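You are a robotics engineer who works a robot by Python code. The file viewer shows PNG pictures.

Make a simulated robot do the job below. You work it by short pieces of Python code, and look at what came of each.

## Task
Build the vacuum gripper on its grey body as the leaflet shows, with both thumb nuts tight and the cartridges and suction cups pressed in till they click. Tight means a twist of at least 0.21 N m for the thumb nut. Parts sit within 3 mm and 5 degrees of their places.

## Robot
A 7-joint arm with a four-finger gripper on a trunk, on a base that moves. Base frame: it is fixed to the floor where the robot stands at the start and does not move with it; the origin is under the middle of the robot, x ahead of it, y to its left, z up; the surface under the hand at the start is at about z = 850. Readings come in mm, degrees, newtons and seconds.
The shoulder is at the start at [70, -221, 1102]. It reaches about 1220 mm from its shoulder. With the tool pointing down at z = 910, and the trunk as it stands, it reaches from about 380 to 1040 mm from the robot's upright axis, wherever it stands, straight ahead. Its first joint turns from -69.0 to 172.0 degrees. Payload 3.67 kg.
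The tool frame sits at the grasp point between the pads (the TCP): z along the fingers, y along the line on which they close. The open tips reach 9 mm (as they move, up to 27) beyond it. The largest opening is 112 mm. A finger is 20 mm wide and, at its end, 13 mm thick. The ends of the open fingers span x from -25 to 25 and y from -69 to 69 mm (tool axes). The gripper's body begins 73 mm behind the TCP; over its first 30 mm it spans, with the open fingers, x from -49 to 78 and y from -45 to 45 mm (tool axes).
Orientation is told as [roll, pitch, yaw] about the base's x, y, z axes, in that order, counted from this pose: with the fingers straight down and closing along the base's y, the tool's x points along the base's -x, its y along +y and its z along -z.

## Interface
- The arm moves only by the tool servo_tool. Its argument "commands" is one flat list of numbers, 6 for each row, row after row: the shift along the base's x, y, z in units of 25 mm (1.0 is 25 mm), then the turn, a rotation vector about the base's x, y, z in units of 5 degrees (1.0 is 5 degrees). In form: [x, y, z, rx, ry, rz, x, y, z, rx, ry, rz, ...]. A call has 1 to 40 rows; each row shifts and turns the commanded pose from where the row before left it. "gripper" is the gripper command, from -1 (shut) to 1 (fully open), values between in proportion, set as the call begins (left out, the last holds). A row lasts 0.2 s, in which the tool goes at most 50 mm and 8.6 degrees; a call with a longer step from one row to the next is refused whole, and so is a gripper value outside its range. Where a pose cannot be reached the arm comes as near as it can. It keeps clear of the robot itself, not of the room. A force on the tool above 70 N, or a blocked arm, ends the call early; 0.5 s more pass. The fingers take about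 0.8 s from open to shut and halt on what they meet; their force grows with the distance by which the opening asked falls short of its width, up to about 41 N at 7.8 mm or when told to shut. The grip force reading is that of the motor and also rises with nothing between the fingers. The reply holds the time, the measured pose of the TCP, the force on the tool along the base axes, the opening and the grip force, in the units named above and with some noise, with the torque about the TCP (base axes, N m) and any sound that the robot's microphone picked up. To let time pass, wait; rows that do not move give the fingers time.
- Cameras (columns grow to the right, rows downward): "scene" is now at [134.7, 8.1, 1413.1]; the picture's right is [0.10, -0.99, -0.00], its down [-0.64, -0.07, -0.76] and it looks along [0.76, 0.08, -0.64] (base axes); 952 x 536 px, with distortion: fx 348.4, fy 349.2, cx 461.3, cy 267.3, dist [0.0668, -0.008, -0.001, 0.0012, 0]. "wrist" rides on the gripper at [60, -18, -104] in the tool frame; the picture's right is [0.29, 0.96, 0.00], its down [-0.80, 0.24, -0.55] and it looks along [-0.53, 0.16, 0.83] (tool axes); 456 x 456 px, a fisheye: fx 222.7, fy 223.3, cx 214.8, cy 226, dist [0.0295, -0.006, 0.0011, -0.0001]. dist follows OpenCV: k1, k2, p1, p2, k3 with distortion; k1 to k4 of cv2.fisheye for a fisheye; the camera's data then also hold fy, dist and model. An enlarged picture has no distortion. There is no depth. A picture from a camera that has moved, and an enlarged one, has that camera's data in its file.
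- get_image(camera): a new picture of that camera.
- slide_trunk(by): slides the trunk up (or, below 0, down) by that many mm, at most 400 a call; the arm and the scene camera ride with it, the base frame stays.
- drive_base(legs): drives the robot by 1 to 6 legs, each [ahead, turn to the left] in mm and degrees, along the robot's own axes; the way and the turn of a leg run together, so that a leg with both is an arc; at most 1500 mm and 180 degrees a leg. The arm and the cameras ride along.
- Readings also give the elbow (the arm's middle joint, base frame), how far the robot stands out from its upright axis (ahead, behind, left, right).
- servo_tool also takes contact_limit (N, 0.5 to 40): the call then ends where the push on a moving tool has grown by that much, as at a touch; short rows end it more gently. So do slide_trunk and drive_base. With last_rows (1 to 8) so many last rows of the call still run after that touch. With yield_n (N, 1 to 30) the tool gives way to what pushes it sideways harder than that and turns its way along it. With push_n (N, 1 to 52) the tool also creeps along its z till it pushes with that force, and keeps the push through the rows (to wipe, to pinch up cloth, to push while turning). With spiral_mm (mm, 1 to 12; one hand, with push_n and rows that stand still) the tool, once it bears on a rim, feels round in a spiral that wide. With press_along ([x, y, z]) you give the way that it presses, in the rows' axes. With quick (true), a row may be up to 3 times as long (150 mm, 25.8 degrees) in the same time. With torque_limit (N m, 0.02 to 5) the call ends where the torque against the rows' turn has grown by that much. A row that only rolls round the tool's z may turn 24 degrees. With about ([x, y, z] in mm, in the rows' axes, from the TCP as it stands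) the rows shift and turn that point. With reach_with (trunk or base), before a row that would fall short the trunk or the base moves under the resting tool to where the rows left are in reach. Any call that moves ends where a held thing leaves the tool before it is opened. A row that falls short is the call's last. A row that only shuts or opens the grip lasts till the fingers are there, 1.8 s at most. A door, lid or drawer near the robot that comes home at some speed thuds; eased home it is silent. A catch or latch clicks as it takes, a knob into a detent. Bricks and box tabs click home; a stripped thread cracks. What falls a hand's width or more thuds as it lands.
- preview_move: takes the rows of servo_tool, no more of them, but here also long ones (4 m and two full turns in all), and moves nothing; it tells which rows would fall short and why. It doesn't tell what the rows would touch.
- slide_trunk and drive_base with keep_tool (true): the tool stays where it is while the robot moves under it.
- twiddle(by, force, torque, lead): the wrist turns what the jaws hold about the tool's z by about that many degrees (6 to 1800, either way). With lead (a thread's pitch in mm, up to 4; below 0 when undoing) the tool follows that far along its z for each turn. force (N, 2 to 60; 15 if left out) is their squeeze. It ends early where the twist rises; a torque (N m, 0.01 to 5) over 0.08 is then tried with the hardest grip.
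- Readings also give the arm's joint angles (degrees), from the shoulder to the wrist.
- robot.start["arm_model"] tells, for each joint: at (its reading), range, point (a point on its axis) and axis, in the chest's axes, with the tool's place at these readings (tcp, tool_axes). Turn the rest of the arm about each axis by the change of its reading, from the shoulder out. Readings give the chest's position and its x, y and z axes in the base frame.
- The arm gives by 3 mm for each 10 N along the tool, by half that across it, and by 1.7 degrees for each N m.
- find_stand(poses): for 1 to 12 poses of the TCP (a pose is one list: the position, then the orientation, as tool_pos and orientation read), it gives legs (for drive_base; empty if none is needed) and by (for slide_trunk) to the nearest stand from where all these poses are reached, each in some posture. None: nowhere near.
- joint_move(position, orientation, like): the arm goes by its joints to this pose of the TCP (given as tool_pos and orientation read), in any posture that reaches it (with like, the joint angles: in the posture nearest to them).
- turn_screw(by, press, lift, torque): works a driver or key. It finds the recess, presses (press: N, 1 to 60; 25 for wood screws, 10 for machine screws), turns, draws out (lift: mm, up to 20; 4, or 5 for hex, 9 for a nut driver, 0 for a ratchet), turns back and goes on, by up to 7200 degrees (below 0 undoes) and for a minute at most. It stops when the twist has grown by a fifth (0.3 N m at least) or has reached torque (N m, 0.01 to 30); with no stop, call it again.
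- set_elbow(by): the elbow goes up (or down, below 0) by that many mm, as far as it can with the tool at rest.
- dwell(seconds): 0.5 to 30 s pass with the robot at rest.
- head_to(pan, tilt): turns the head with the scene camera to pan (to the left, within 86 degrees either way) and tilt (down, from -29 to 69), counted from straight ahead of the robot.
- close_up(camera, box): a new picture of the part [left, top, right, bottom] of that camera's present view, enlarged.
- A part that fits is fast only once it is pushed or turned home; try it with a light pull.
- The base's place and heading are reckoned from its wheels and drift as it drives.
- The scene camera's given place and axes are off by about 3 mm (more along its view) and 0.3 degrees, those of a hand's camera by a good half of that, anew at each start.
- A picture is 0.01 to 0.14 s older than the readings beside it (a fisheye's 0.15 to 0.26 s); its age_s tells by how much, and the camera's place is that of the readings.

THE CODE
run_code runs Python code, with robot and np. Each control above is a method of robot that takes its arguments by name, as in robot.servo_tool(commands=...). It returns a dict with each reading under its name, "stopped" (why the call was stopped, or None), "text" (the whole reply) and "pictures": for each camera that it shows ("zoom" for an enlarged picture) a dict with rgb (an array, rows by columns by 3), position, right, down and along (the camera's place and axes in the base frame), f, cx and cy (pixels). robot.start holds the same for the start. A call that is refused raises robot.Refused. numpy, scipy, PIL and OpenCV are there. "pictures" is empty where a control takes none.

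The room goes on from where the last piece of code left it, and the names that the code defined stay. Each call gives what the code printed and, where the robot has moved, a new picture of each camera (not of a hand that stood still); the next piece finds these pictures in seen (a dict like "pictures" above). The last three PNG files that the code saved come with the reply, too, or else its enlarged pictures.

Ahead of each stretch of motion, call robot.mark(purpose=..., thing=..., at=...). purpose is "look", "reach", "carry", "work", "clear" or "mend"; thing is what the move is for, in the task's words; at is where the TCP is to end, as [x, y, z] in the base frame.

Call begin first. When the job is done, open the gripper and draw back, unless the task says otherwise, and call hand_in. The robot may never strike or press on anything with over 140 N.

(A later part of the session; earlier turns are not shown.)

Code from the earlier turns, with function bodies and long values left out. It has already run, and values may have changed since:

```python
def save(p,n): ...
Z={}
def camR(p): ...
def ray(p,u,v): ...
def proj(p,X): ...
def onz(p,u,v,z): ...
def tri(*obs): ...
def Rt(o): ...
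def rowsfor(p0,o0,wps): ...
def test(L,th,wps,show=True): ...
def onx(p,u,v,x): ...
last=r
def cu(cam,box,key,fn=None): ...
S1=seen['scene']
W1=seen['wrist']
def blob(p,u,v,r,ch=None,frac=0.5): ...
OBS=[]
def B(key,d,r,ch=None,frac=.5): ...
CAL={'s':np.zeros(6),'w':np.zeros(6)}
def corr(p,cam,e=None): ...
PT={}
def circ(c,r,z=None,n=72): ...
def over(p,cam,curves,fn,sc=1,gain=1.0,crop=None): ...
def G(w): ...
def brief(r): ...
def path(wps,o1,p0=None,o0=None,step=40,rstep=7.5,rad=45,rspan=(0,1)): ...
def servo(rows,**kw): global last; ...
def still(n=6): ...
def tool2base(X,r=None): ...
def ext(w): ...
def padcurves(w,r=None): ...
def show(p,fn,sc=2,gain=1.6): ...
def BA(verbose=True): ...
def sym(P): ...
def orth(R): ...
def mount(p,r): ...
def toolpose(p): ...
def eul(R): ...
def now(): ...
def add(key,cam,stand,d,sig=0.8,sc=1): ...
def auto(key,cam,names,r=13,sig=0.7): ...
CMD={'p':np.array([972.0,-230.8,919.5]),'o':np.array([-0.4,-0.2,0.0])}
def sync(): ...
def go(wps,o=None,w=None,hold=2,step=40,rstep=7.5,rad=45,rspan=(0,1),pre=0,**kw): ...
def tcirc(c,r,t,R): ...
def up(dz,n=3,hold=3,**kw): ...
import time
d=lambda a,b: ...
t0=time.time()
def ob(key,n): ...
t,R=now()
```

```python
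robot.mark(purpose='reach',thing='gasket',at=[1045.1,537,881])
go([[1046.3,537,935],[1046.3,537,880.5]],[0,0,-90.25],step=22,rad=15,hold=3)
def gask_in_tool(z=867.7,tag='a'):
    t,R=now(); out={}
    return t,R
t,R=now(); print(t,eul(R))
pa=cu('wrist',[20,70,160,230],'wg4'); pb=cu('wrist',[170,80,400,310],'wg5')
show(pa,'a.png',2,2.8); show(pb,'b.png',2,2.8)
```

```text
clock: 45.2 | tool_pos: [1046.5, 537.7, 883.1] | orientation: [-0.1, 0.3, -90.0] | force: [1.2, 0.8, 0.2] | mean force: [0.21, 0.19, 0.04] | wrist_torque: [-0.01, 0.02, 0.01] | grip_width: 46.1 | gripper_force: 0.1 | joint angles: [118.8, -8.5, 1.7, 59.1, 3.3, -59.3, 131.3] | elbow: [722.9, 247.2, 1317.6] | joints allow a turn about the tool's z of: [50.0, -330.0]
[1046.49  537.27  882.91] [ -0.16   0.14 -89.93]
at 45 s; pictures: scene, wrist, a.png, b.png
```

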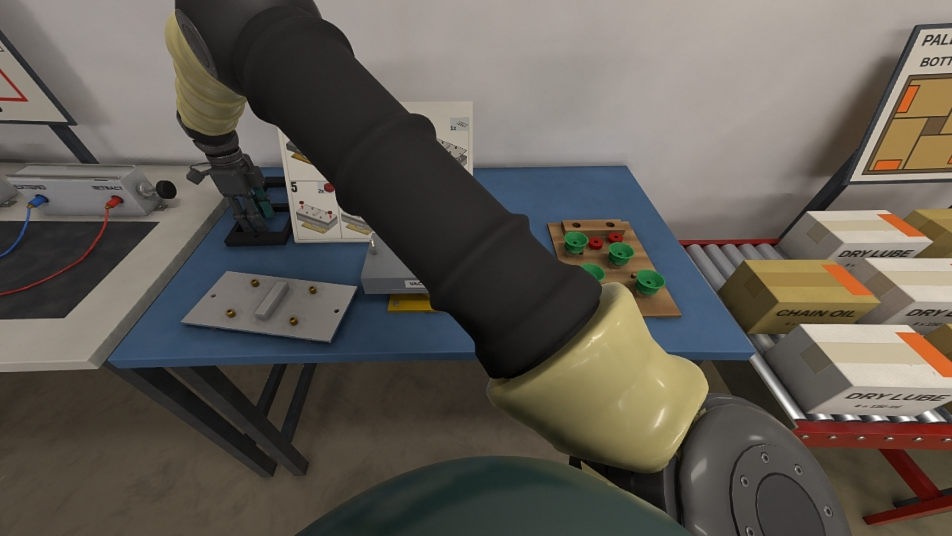

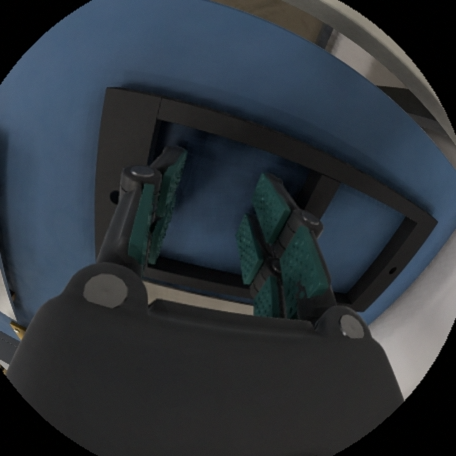

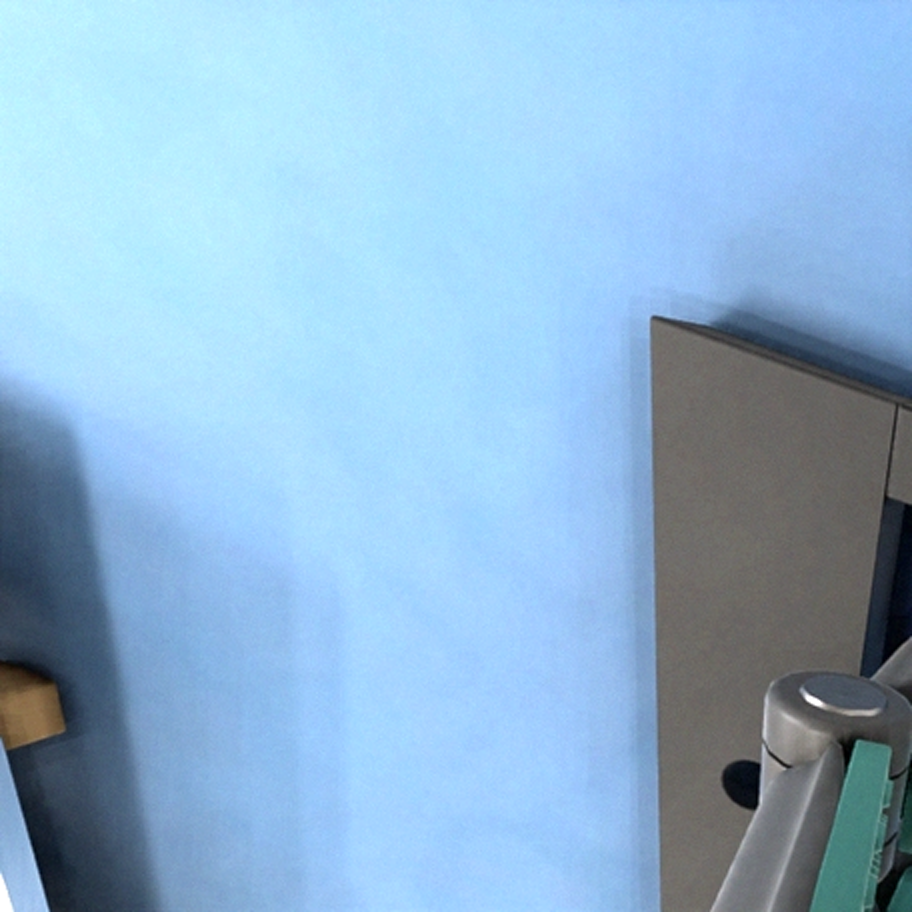

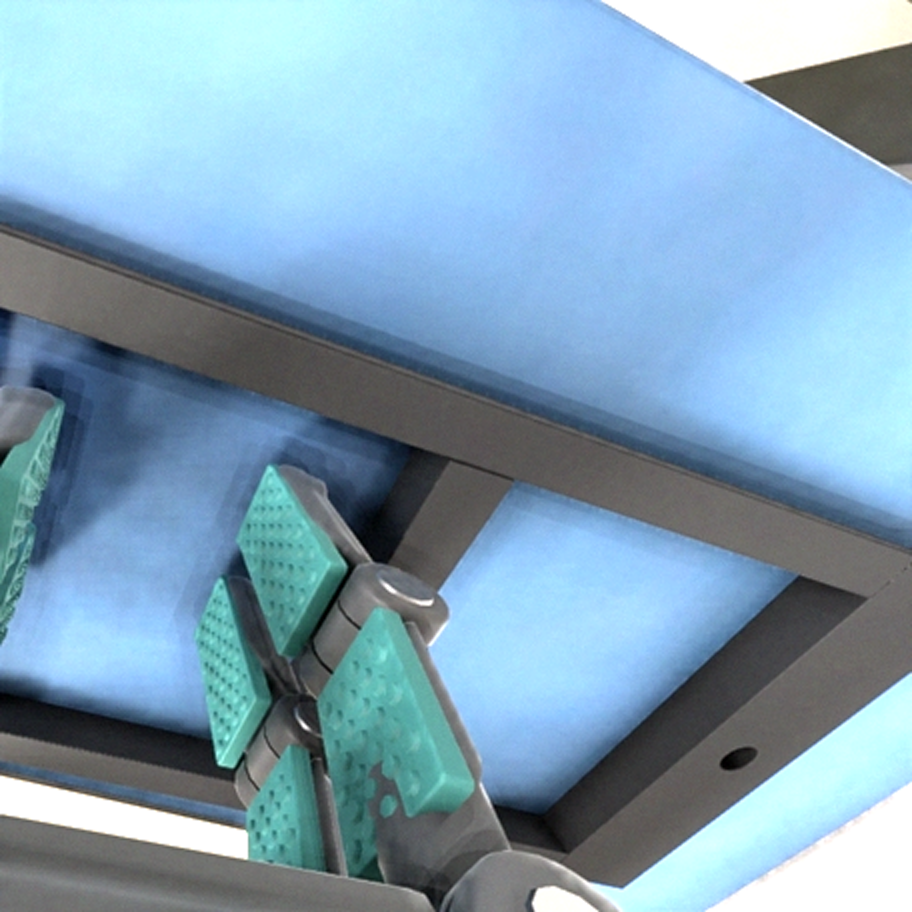

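```python
pa=cu('wrist',[85,70,205,290],'wg4'); pb=cu('wrist',[290,150,450,330],'wg5')
show(pa,'a.png',2,2.8); show(pb,'b.png',2,2.8)
show(cu('scene',[190,160,310,260],'gask2'),'c.png',1,2.2)
print(last['text'])
```

```text
clock: 45.2
tool_pos: [1046.5, 537.7, 883.1]
orientation: [-0.1, 0.3, -90.0]
force: [1.2, 0.8, 0.2]
mean force: [0.21, 0.19, 0.04]
wrist_torque: [-0.01, 0.02, 0.01]
grip_width: 46.1
gripper_force: 0.1
joint angles: [118.8, -8.5, 1.7, 59.1, 3.3, -59.3, 131.3]
elbow: [722.9, 247.2, 1317.6]
joints allow a turn about the tool's z of: [50.0, -330.0]
trunk travel left (down, up): [-550.0, 290.0]
robot x, y, heading: [198.6, 59.3, 34.9]
stands out: [1023.0, 280.0, 300.0, 300.0]
chest position: [199.4, 60.7, 1101.4]
chest axes: [[0.8226, 0.5686, -0.0003], [-0.5686, 0.8226, 0.0002], [0.0003, 0.0, 1.0]]
head pan, tilt: [-37.9, 45.0]
at 45 s; pictures: a.png, b.png, c.png
```

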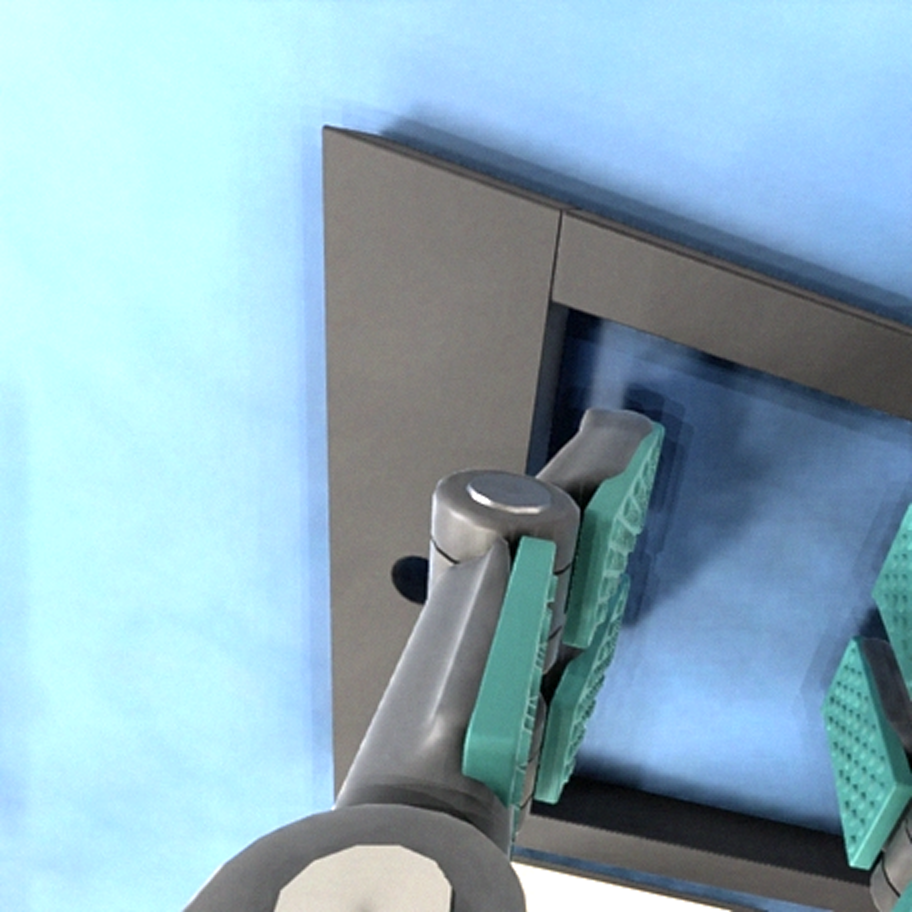

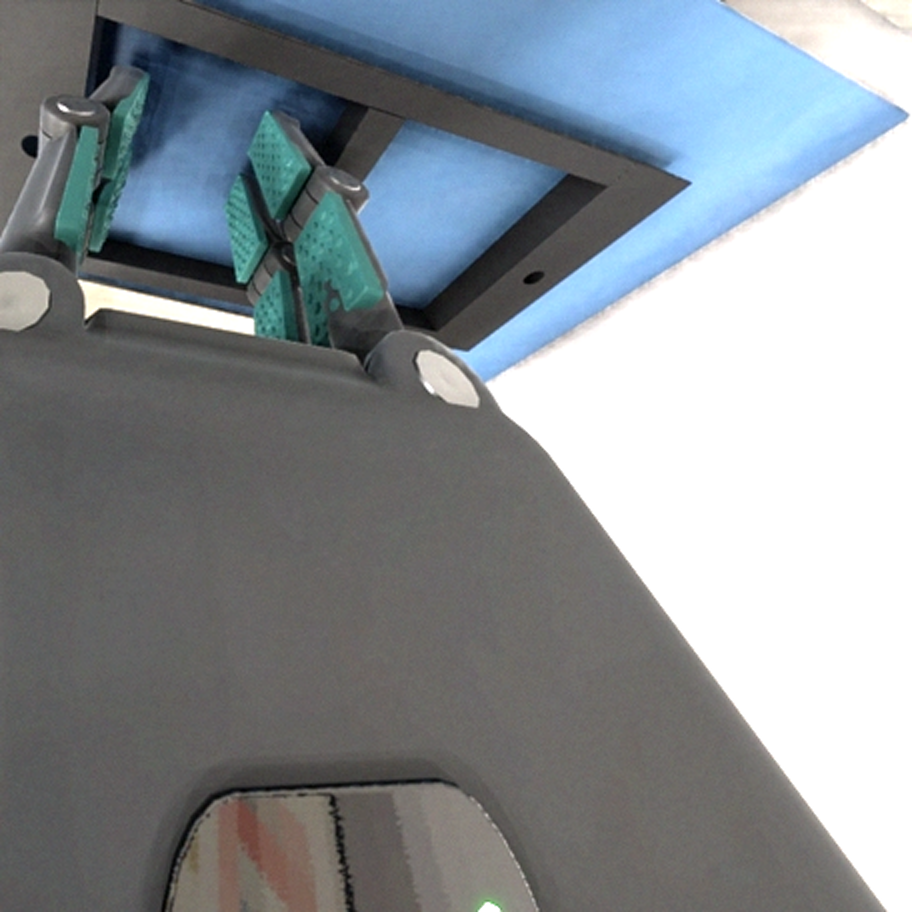

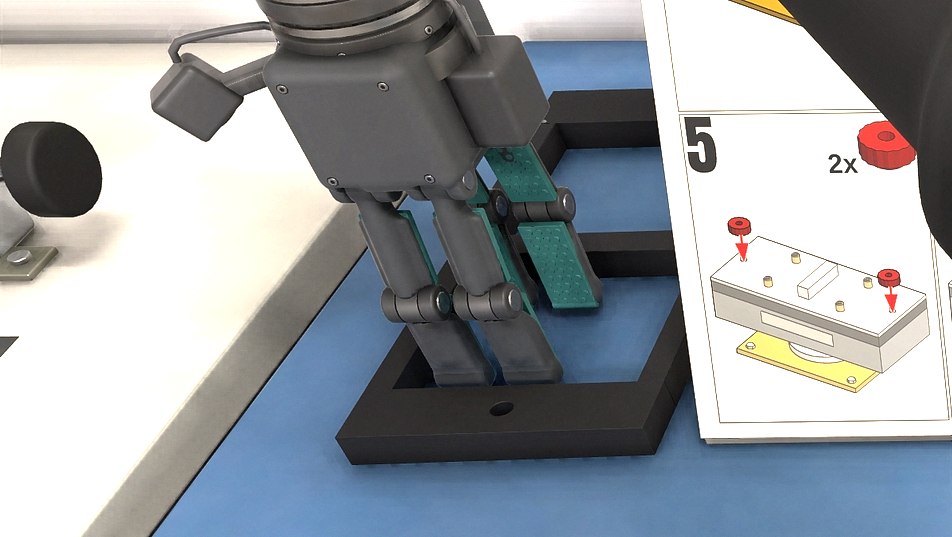

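```python
u2=lambda q:((q[0]+.5)/2-.5,(q[1]+.5)/2-.5)
z=867.7
a=corr(Z['wg4'],'w'); b=corr(Z['wg5'],'w'); s=corr(Z['gask2'],'s')
NL=onz(a,*u2((323,131)),z); HN=onz(a,*u2((414,579)),z); FL=onz(b,*u2((690,183)),z); HF=onz(b,*u2((533.5,277)),z); FR=onz(b,*u2((468,352)),z)
b1=onz(b,*u2((405,120)),z); b3=onz(b,*u2((369,108)),z)
print(NL,HN,FL,HF,FR,b1,b3,np.linalg.norm(HF-HN),(HN+HF)/2,np.degrees(np.arctan2(*(FL-NL)[1::-1])),np.degrees(np.arctan2(*(HF-HN)[1::-1])))
print([onz(s,*q,z) for q in [(335,436),(645,427),(501,408)]],[onz(s,*q,852) for q in [(353,464),(657,454)]])
pv=rowsfor(CMD['p'],CMD['o'],[([1046,537,915],[0,0,-90]),([1112,537,915],[0,0,-90]),([1112,537,880],[0,0,-90])])
print(robot.preview_move(commands=pv)['text'])
```

```text
[971.37 588.43 867.7 ] [985.53 523.83 867.7 ] [1250.75  586.53  867.7 ] [1234.74  522.35  867.7 ] [1251.2   457.06  867.7 ] [1118.86  575.54  867.7 ] [1103.33  575.66  867.7 ] 249.21738952326632 [1110.13  523.09  867.7 ] -0.3888717610111207 -0.34010060229453165
[array([971.76, 588.68, 867.7 ]), array([969.92, 457.8 , 867.7 ]), array([986.51, 524.1 , 867.7 ])] [array([971.29, 588.08, 852.  ]), array([970.15, 458.19, 852.  ])]
every row is in reach
at 45 s; pictures: scene, wrist
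```

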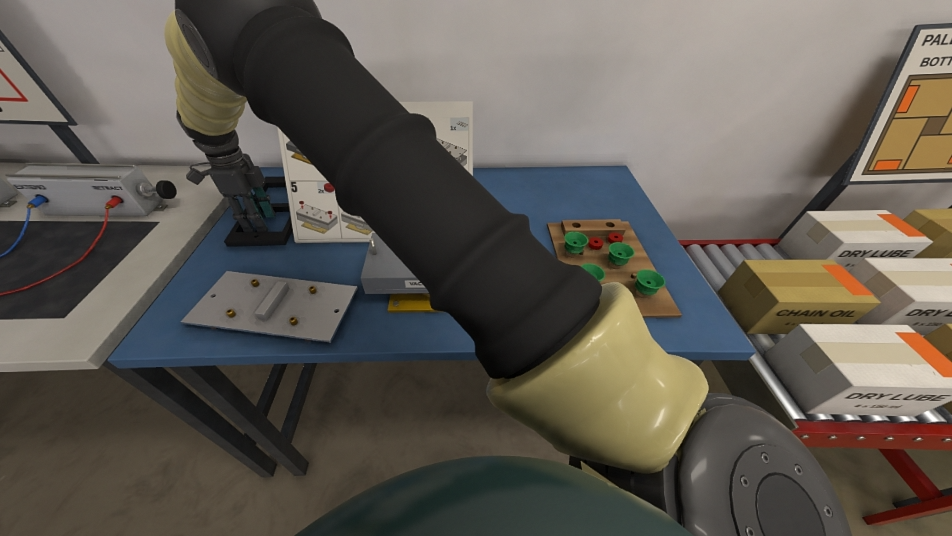

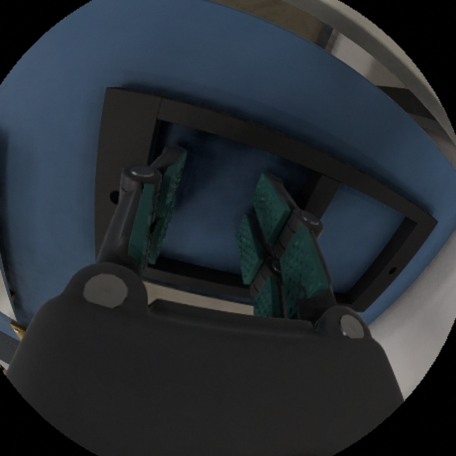

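```python
w1=corr(W1,'w'); s1=corr(S1,'s')
TR,e=tri((w1,27,159),(s1,473,101)); print('TR',TR,e)
BLw=onz(w1,262,217,855); BRw=onz(w1,155,78,855); print(BLw,BRw,onz(s,707,443,852),onz(s,700,437,857))
TL=BLw+TR-BRw; print('TL',TL,proj(s1,TL))
o,dd=ray(corr(Z['leaf1'],'s'),131,36); print(o+dd*(TR[2]-o[2])/dd[2])
show(cu('scene',[150,20,320,200],'wr1'),'a.png',1,1.8)
t,R=now(); wp=t+[0,0,221]; el=np.array(last['elbow'])
over(Z['wr1'],'s',[wp,np.array([t,wp,el]),circ(wp,50),circ(t+[0,0,166],45)],'a.png',1,1.8)
```

```text
TR [1109.16   13.01 1116.92] [0.71 0.71]
[973.37 445.13 855.  ] [955.54  23.02 855.  ] [976.26 438.36 852.  ] [974.58 439.29 857.  ]
TL [1126.99  435.11 1116.92] [272.21  99.85]
[1123.34  432.5  1116.92]
at 45 s; pictures: a.png
```

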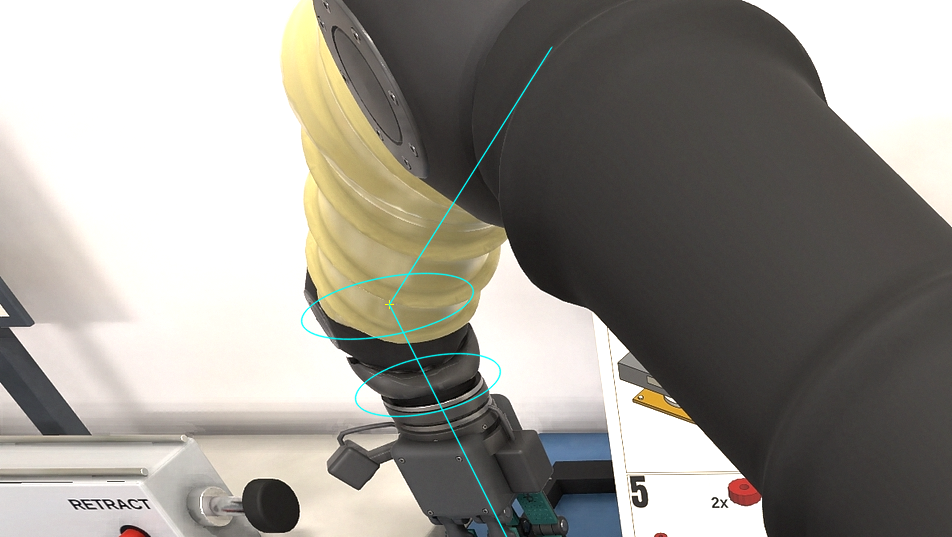

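```python
robot.mark(purpose='mend',thing='gasket',at=[1110.6,522.8,881])
go([[1046.3,537,922],[1110.8,522.6,922],[1110.8,522.6,879.5]],[0,0,-90.4],step=22,rad=20,hold=3)
t,R=now(); print(t,eul(R))
pa=cu('wrist',[15,60,150,270],'wg6'); pb=cu('wrist',[170,90,420,290],'wg7')
show(pa,'a.png',2,2.8); show(pb,'b.png',2,2.8)
```

```text
clock: 47.7 | tool_pos: [1107.1, 523.3, 880.8] | orientation: [0.1, 0.2, -90.5] | force: [0.3, -0.4, 0.8] | mean force: [0.13, 0.42, -0.02] | wrist_torque: [0.01, 0.02, 0.01] | grip_width: 46.1 | gripper_force: 0.0 | joint angles: [113.1, -5.8, -0.5, 47.9, 3.0, -65.0, 129.1] | elbow: [758.2, 241.3, 1273.5] | joints allow a turn about the tool's z of: [50.0, -320.0]
[1107.96  524.56  881.26] [  0.09   0.06 -90.49]
at 48 s; pictures: scene, wrist, a.png, b.png
```

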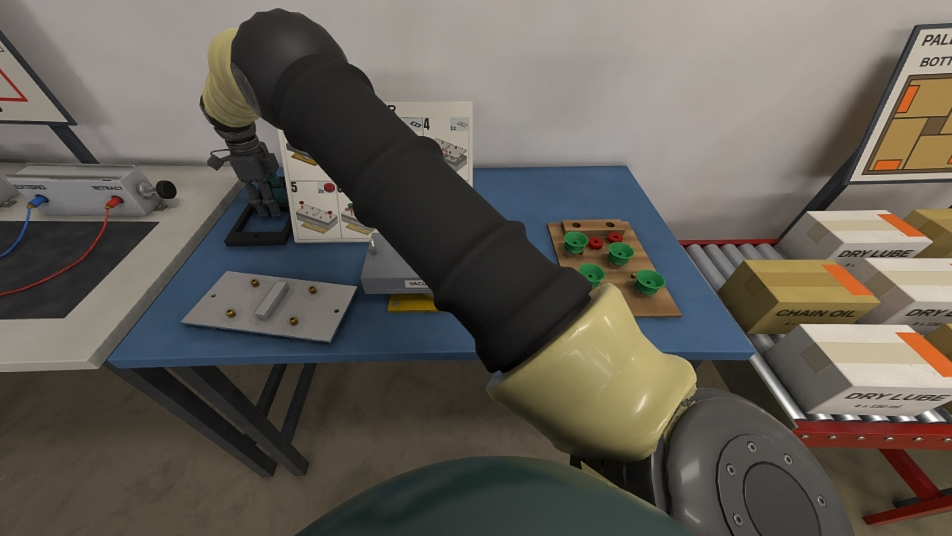

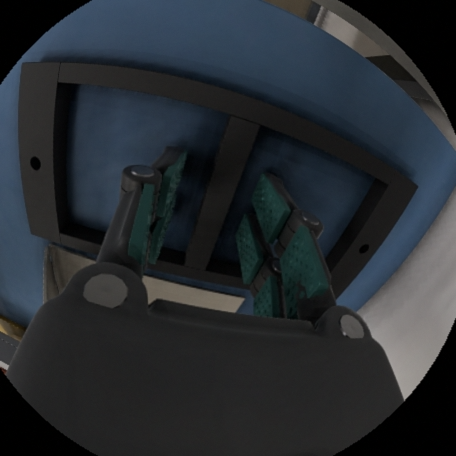

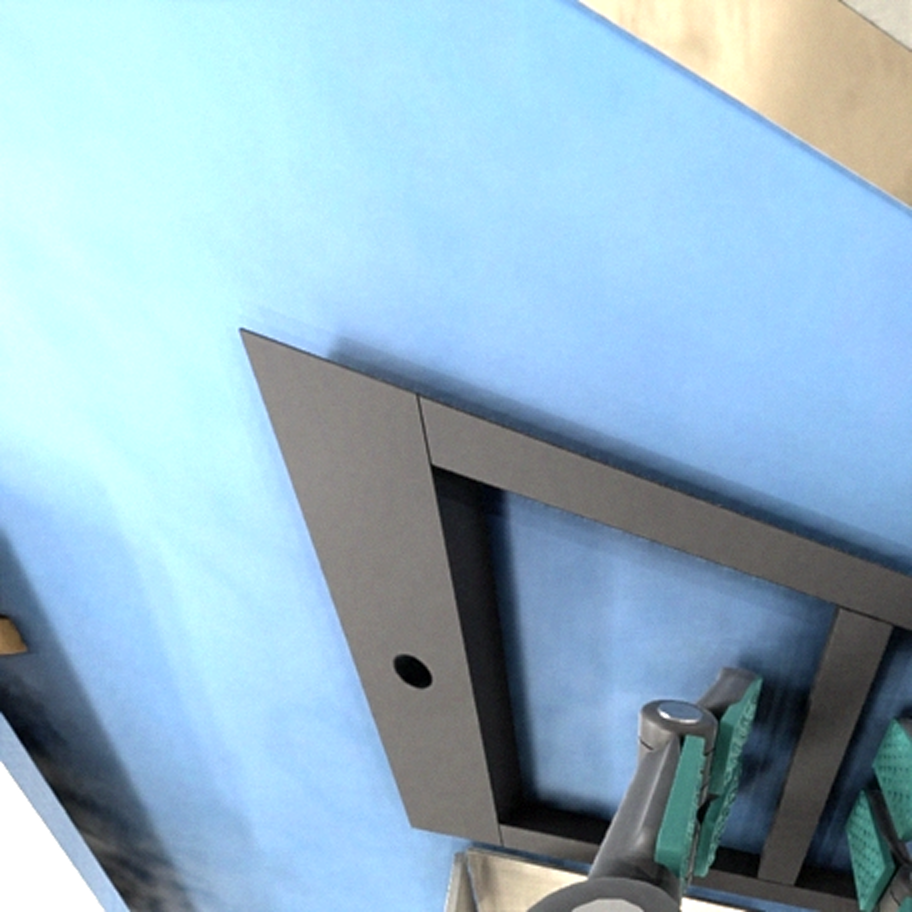

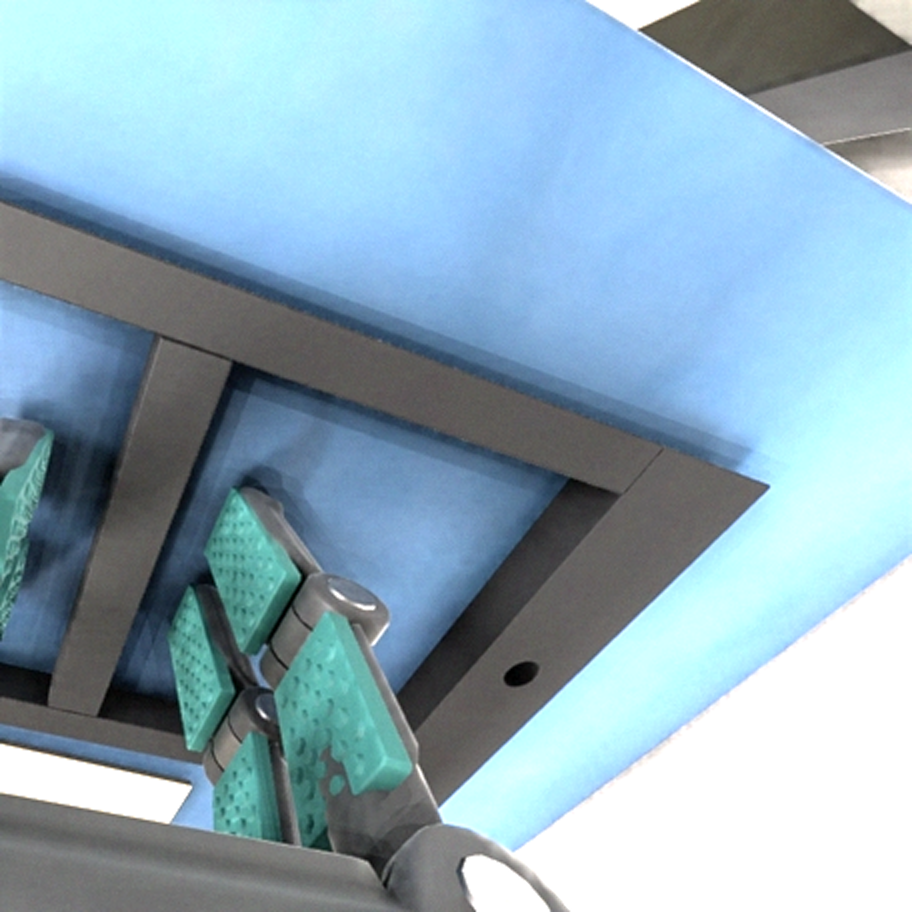

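```python
def intool(key,q,zt,sc=2):
    p=corr(Z[key],'w'); t,R=toolpose(Z[key]); o,dd=ray(p,(q[0]+.5)/sc-.5,(q[1]+.5)/sc-.5)
    o=R.T@(o-t); dd=R.T@dd; return o+dd*(zt-o[2])/dd[2]
hn=intool('wg6',(412.5,671),13.5); hf=intool('wg7',(520.5,674),13.5); print(hn,hf,np.linalg.norm(hn-hf),(hn+hf)/2)
robot.mark(purpose='reach',thing='gasket',at=[1110.6,522.8,881])
r=go([[1113.3,521.8,879.5]],w=0,hold=4)
t,R=now(); print(t,eul(R))
pa=cu('wrist',[15,60,150,270],'wg8'); pb=cu('wrist',[170,90,420,290],'wg9')
show(pa,'a.png',2,2.8); show(pb,'b.png',2,2.8)
```

```text
[  -1.33 -123.66   13.5 ] [ -1.44 126.97  13.5 ] 250.6365385081226 [-1.38  1.65 13.5 ]
clock: 48.8 | tool_pos: [1113.3, 523.9, 881.2] | orientation: [0.0, 0.2, -90.5] | force: [0.0, -0.7, 1.3] | mean force: [0.19, -0.23, 0.39] | wrist_torque: [0.16, 0.32, 0.11] | grip_width: 15.9 | gripper_force: 41.3 | joint angles: [112.8, -5.7, -0.5, 47.1, 3.0, -65.4, 128.9] | elbow: [761.7, 240.7, 1266.6] | joints allow a turn about the tool's z of: [50.0, -320.0]
[1111.64  524.06  881.73] [ -0.03   0.06 -90.48]
at 49 s; pictures: scene, wrist, a.png, b.png
```

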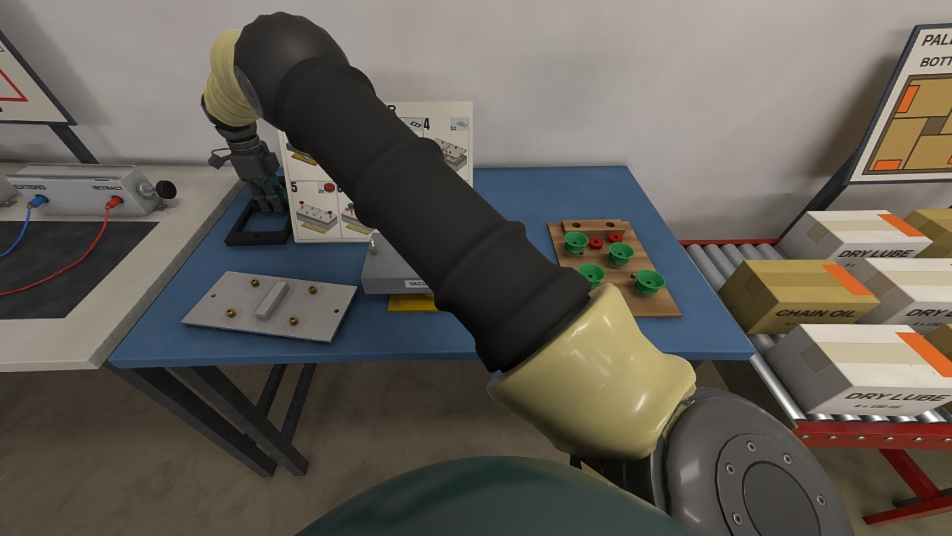

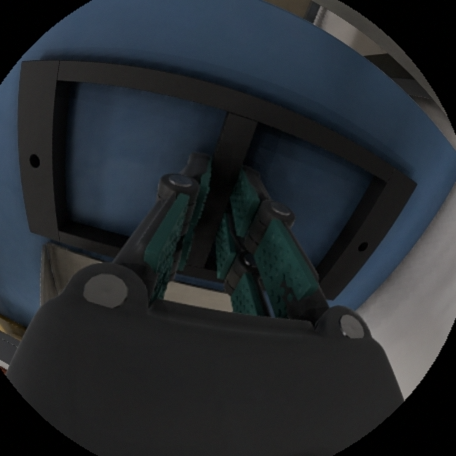

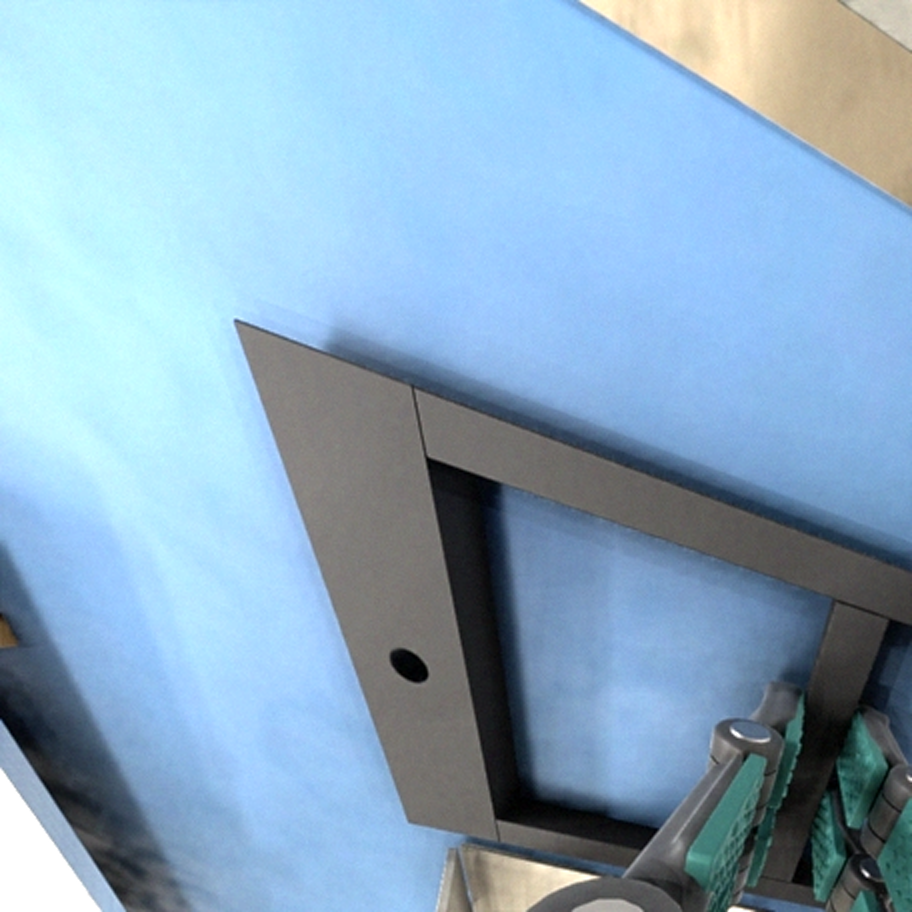

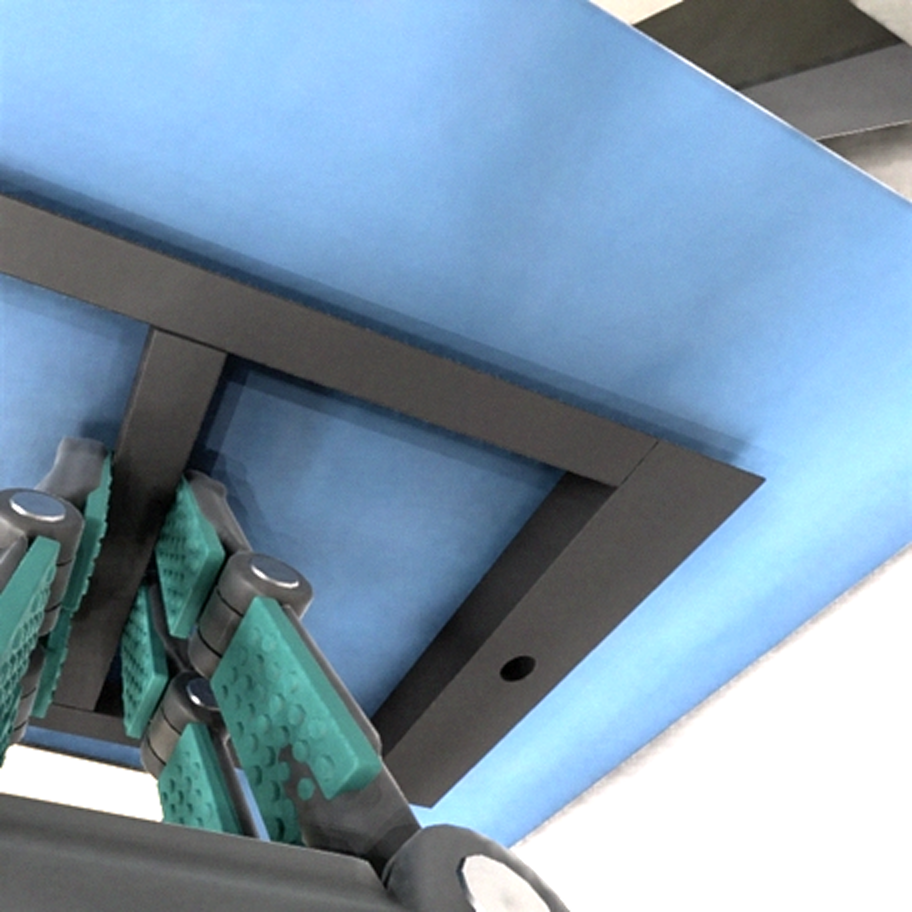

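```python
hn=intool('wg8',(409,665.5),13); hf=intool('wg9',(517,668.5),13); print(hn,hf,np.linalg.norm(hn-hf),(hn+hf)/2)
robot.mark(purpose='carry',thing='gasket',at=[829.3,100.5,966])
r=go([[1111,528,925],[860,545,1040],[829.3,100.5,1045],[829.3,100.5,1011]],[0,0,-2.7],rad=70,rspan=(0.33,0.85),step=36,hold=3)
t,R=now(); print(t,eul(R))
show(cu('scene',[345,185,530,300],'sgk1'),'c.png',1,1.6)
pa=cu('wrist',[15,110,105,220],'wk1'); pb=cu('wrist',[310,180,410,290],'wk2')
show(pa,'a.png',2,2.0); show(pb,'b.png',2,2.0)
```

```text
[   0.41 -123.79   13.  ] [  0.29 123.87  13.  ] 247.65649365841273 [ 0.35  0.04 13.  ]
clock: 54.6 | tool_pos: [827.5, 98.7, 1013.4] | orientation: [-0.1, -0.1, -2.9] | force: [0.2, -0.6, -2.3] | mean force: [-0.14, 0.35, -2.96] | wrist_torque: [0.0, 0.01, 0.0] | grip_width: 15.9 | gripper_force: 41.3 | joint angles: [168.4, 30.7, 3.4, 129.1, -43.1, -48.4, 66.3] | elbow: [635.2, -227.8, 1536.0] | joints allow a turn about the tool's z of: [170.0, -260.0]
[ 827.34   98.74 1013.46] [-0.06  0.02 -2.74]
at 55 s; pictures: scene, wrist, c.png, a.png, b.png
```

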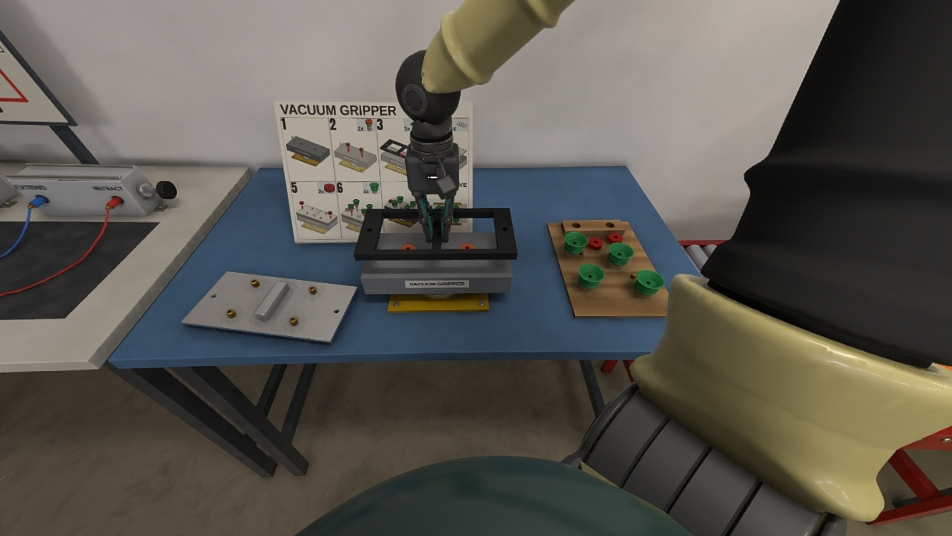

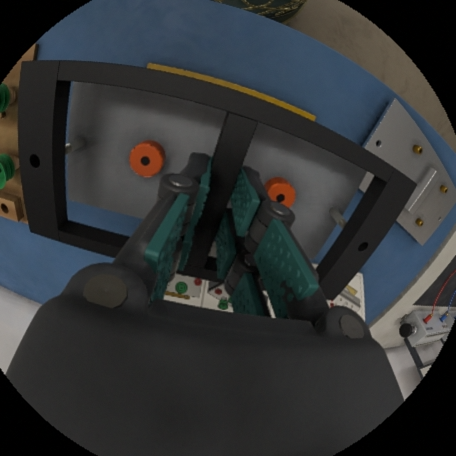

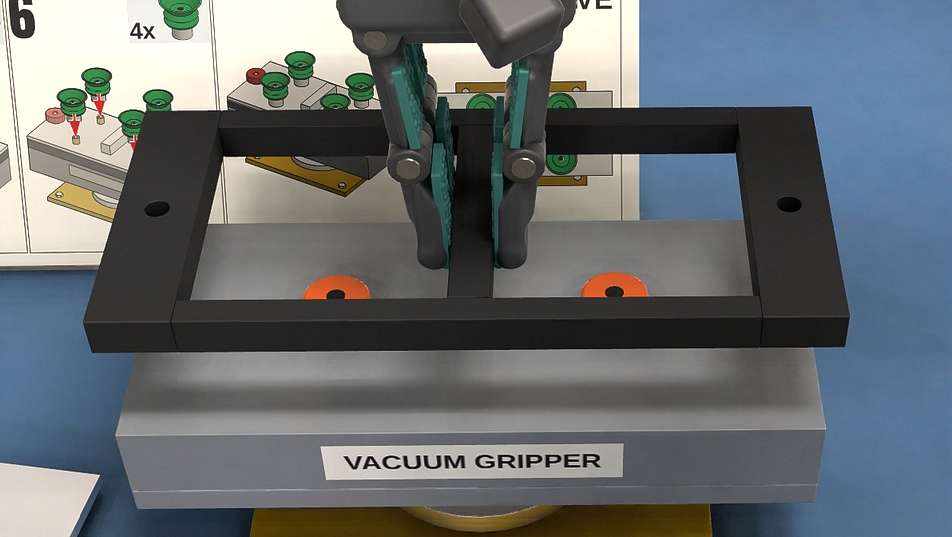

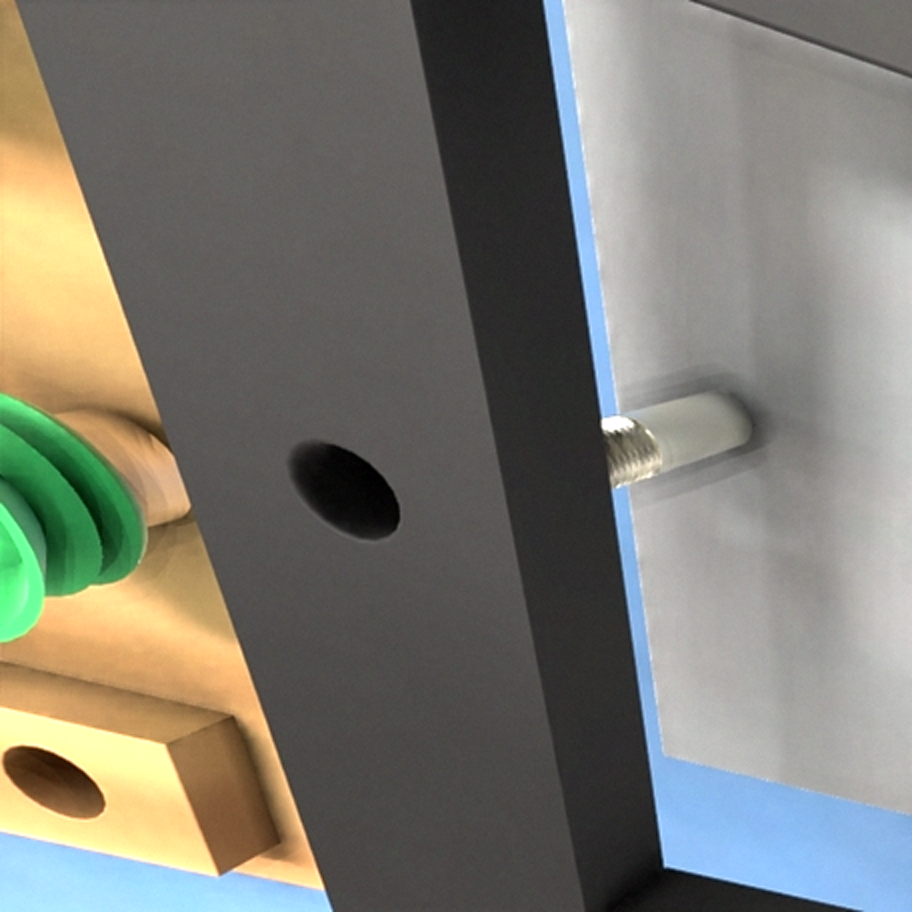

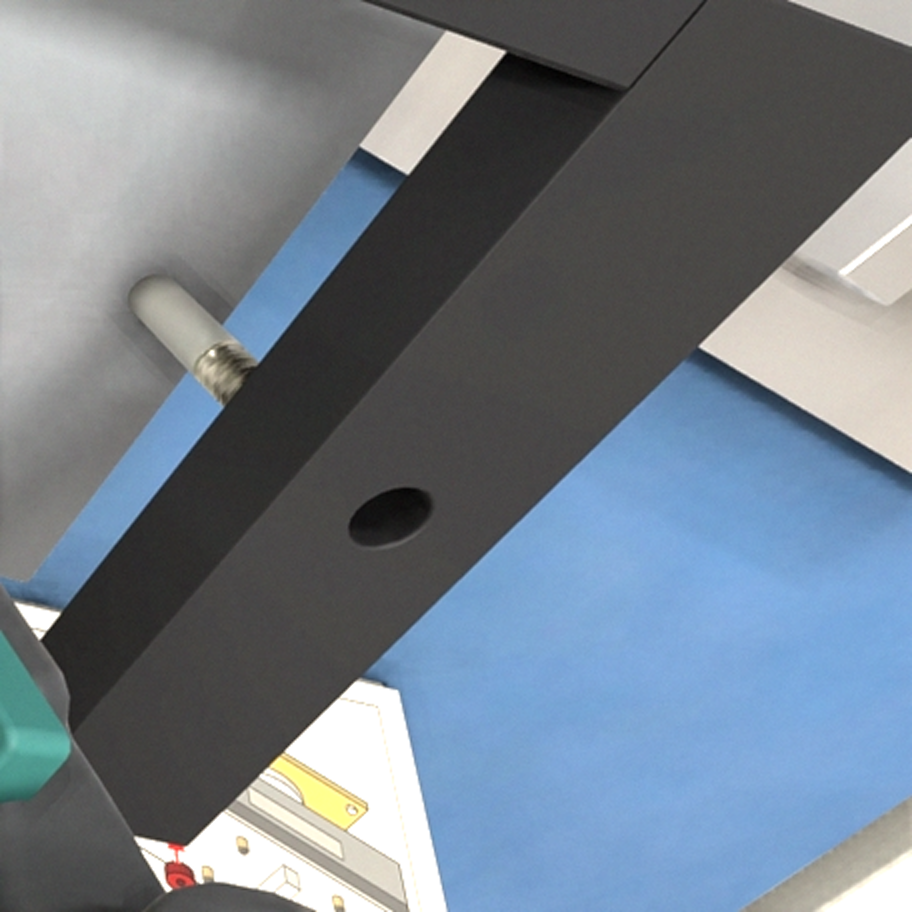

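```python
PT.update(hL=np.array([832.0,158.5,937.0]),hR=np.array([826.4,42.7,937.0]),studL=np.array([835.2,224.3,974.]),studR=np.array([823.3,-23.3,974.]))
t,R=now(); zt=t[2]
print('holes',intool('wk1',(343,490),13),intool('wk2',(390.5,518.5),13))
print('stud bases',intool('wk1',(722,421),zt-937),intool('wk2',(153,299),zt-937))
p=cu('wrist',[120,130,310,230],'wk3')
cs=[]
for n in ['hR','hL']:
    q=proj(corr(p,'w'),PT[n]+[0,0,14]); b_=blob(p,*q,11,0); X=intool('wk3',b_,zt-951,1); cs.append(X); print(n,q,b_,X)
s=corr(Z['sgk1'],'s')
print('scene holes',onz(s,157,208.5,zt-13),onz(s,789,204.5,zt-13))
print('scene body',onz(s,116,435,937),onz(s,826,429,937),' gasket corners',onz(s,83,322,zt-13),onz(s,849,316,zt-13),onz(s,145,111,zt-13),onz(s,812,107,zt-13))
s=corr(Z['body1'],'s'); print('scene studs',onz(s,105,98,974),onz(s,838.5,92,974),onz(s,46,313,937),onz(s,895,305,937))
over(Z['wk1'],'w',[circ(PT['studR'],4,937),circ(PT['studR'],4,957)],'a.png',2,2.0)
over(Z['wk2'],'w',[circ(PT['studL'],4,937),circ(PT['studL'],4,957)],'b.png',2,2.0)
```

```text
holes [   0.46 -123.89   13.  ] [  0.16 124.27  13.  ]
stud bases [  -3.18 -122.16   76.46] [ -3.29 127.58  76.46]
hR [ 70.11 188.54] (70.34792387543253, 191.33494809688582) [ -2.7  -55.75  62.46]
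hL [371.27 275.45] (371.0906904660111, 277.6450406156477) [-2.73 60.37 62.46]
scene holes [ 832.22  222.03 1000.46] [ 819.98  -25.17 1000.46]
scene body [771.38 242.11 937.  ] [758.  -36.3 937. ]  gasket corners [ 768.17  240.73 1000.46] [ 754.8   -37.56 1000.46] [ 897.57  235.1  1000.46] [ 883.8   -44.36 1000.46]
scene studs [834.97 224.02 974.  ] [823.41 -23.59 974.  ] [771.22 242.18 937.  ] [758.31 -36.1  937.  ]
at 55 s; pictures: a.png, b.png
```

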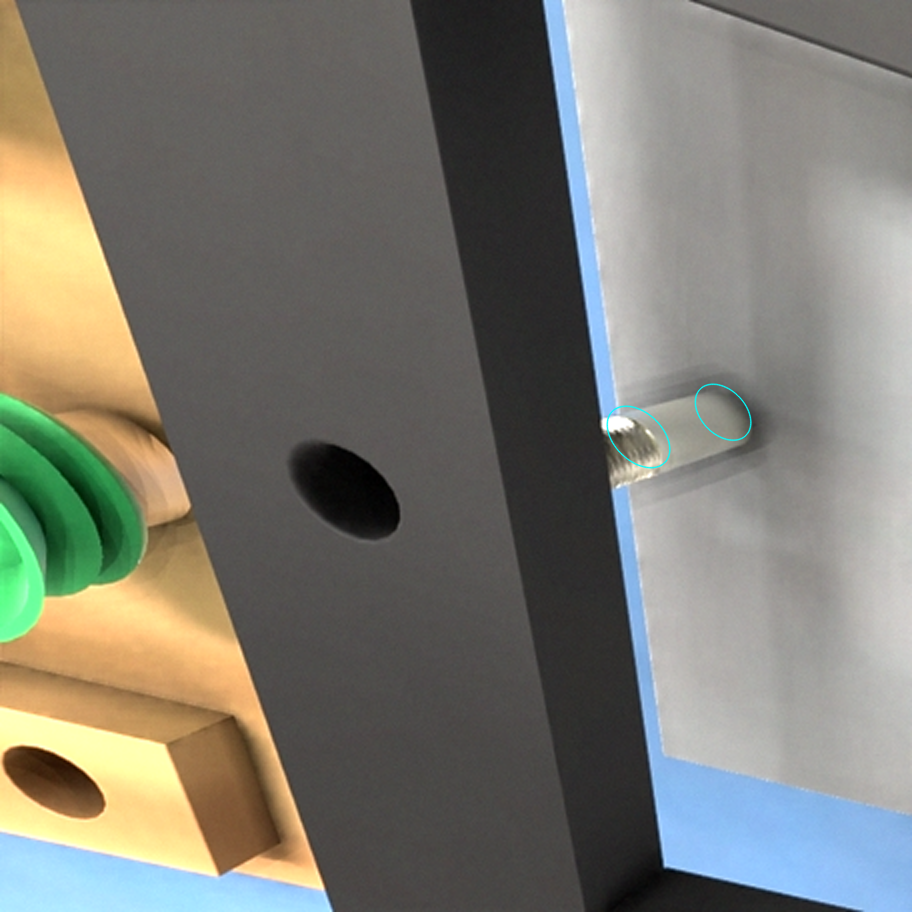

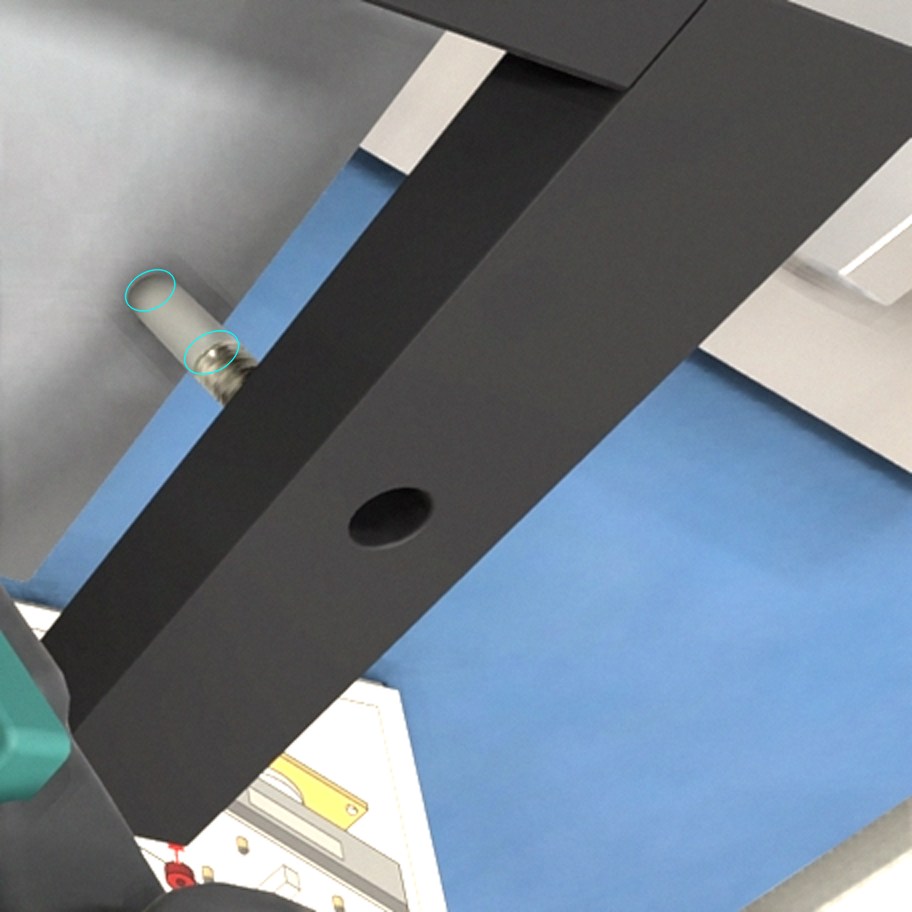

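```python
def rel(*ds): return [CMD['p']+np.array(d,float) for d in ds]
r=go(rel([3.1,1.9,-5],[3.1,1.9,-52]),[0,0,-2.65],step=5,rad=3,hold=0,contact_limit=6)
t,R=now(); print(t,eul(R))
show(cu('scene',[345,195,530,300],'sgk2'),'c.png',1,1.6)
```

```text
clock: 56.8 | tool_pos: [831.5, 101.4, 987.8] | orientation: [0.1, 0.1, -2.8] | force: [-3.5, -1.1, -0.2] | wrist_torque: [0.1, 0.13, 0.2] | grip_width: 15.9 | gripper_force: 40.7 | joint angles: [165.5, 30.3, 2.9, 129.3, -44.6, -45.2, 67.1] | elbow: [652.0, -211.6, 1532.7] | joints allow a turn about the tool's z of: [180.0, -260.0] | stopped in row 8: the force on the tool changed by as much as was asked; the commanded pose now lies on the row's line, as far along as the tool got
STOPPED stopped in row 8: the force on the tool changed by as much as was asked; the commanded pose now lies on the row's line, as far along as the tool got
sync [830.76 101.87 987.03] [ 0.05  0.18 -2.71]
[830.76 101.87 987.03] [ 0.05  0.18 -2.71]
at 57 s; pictures: scene, wrist, c.png
```

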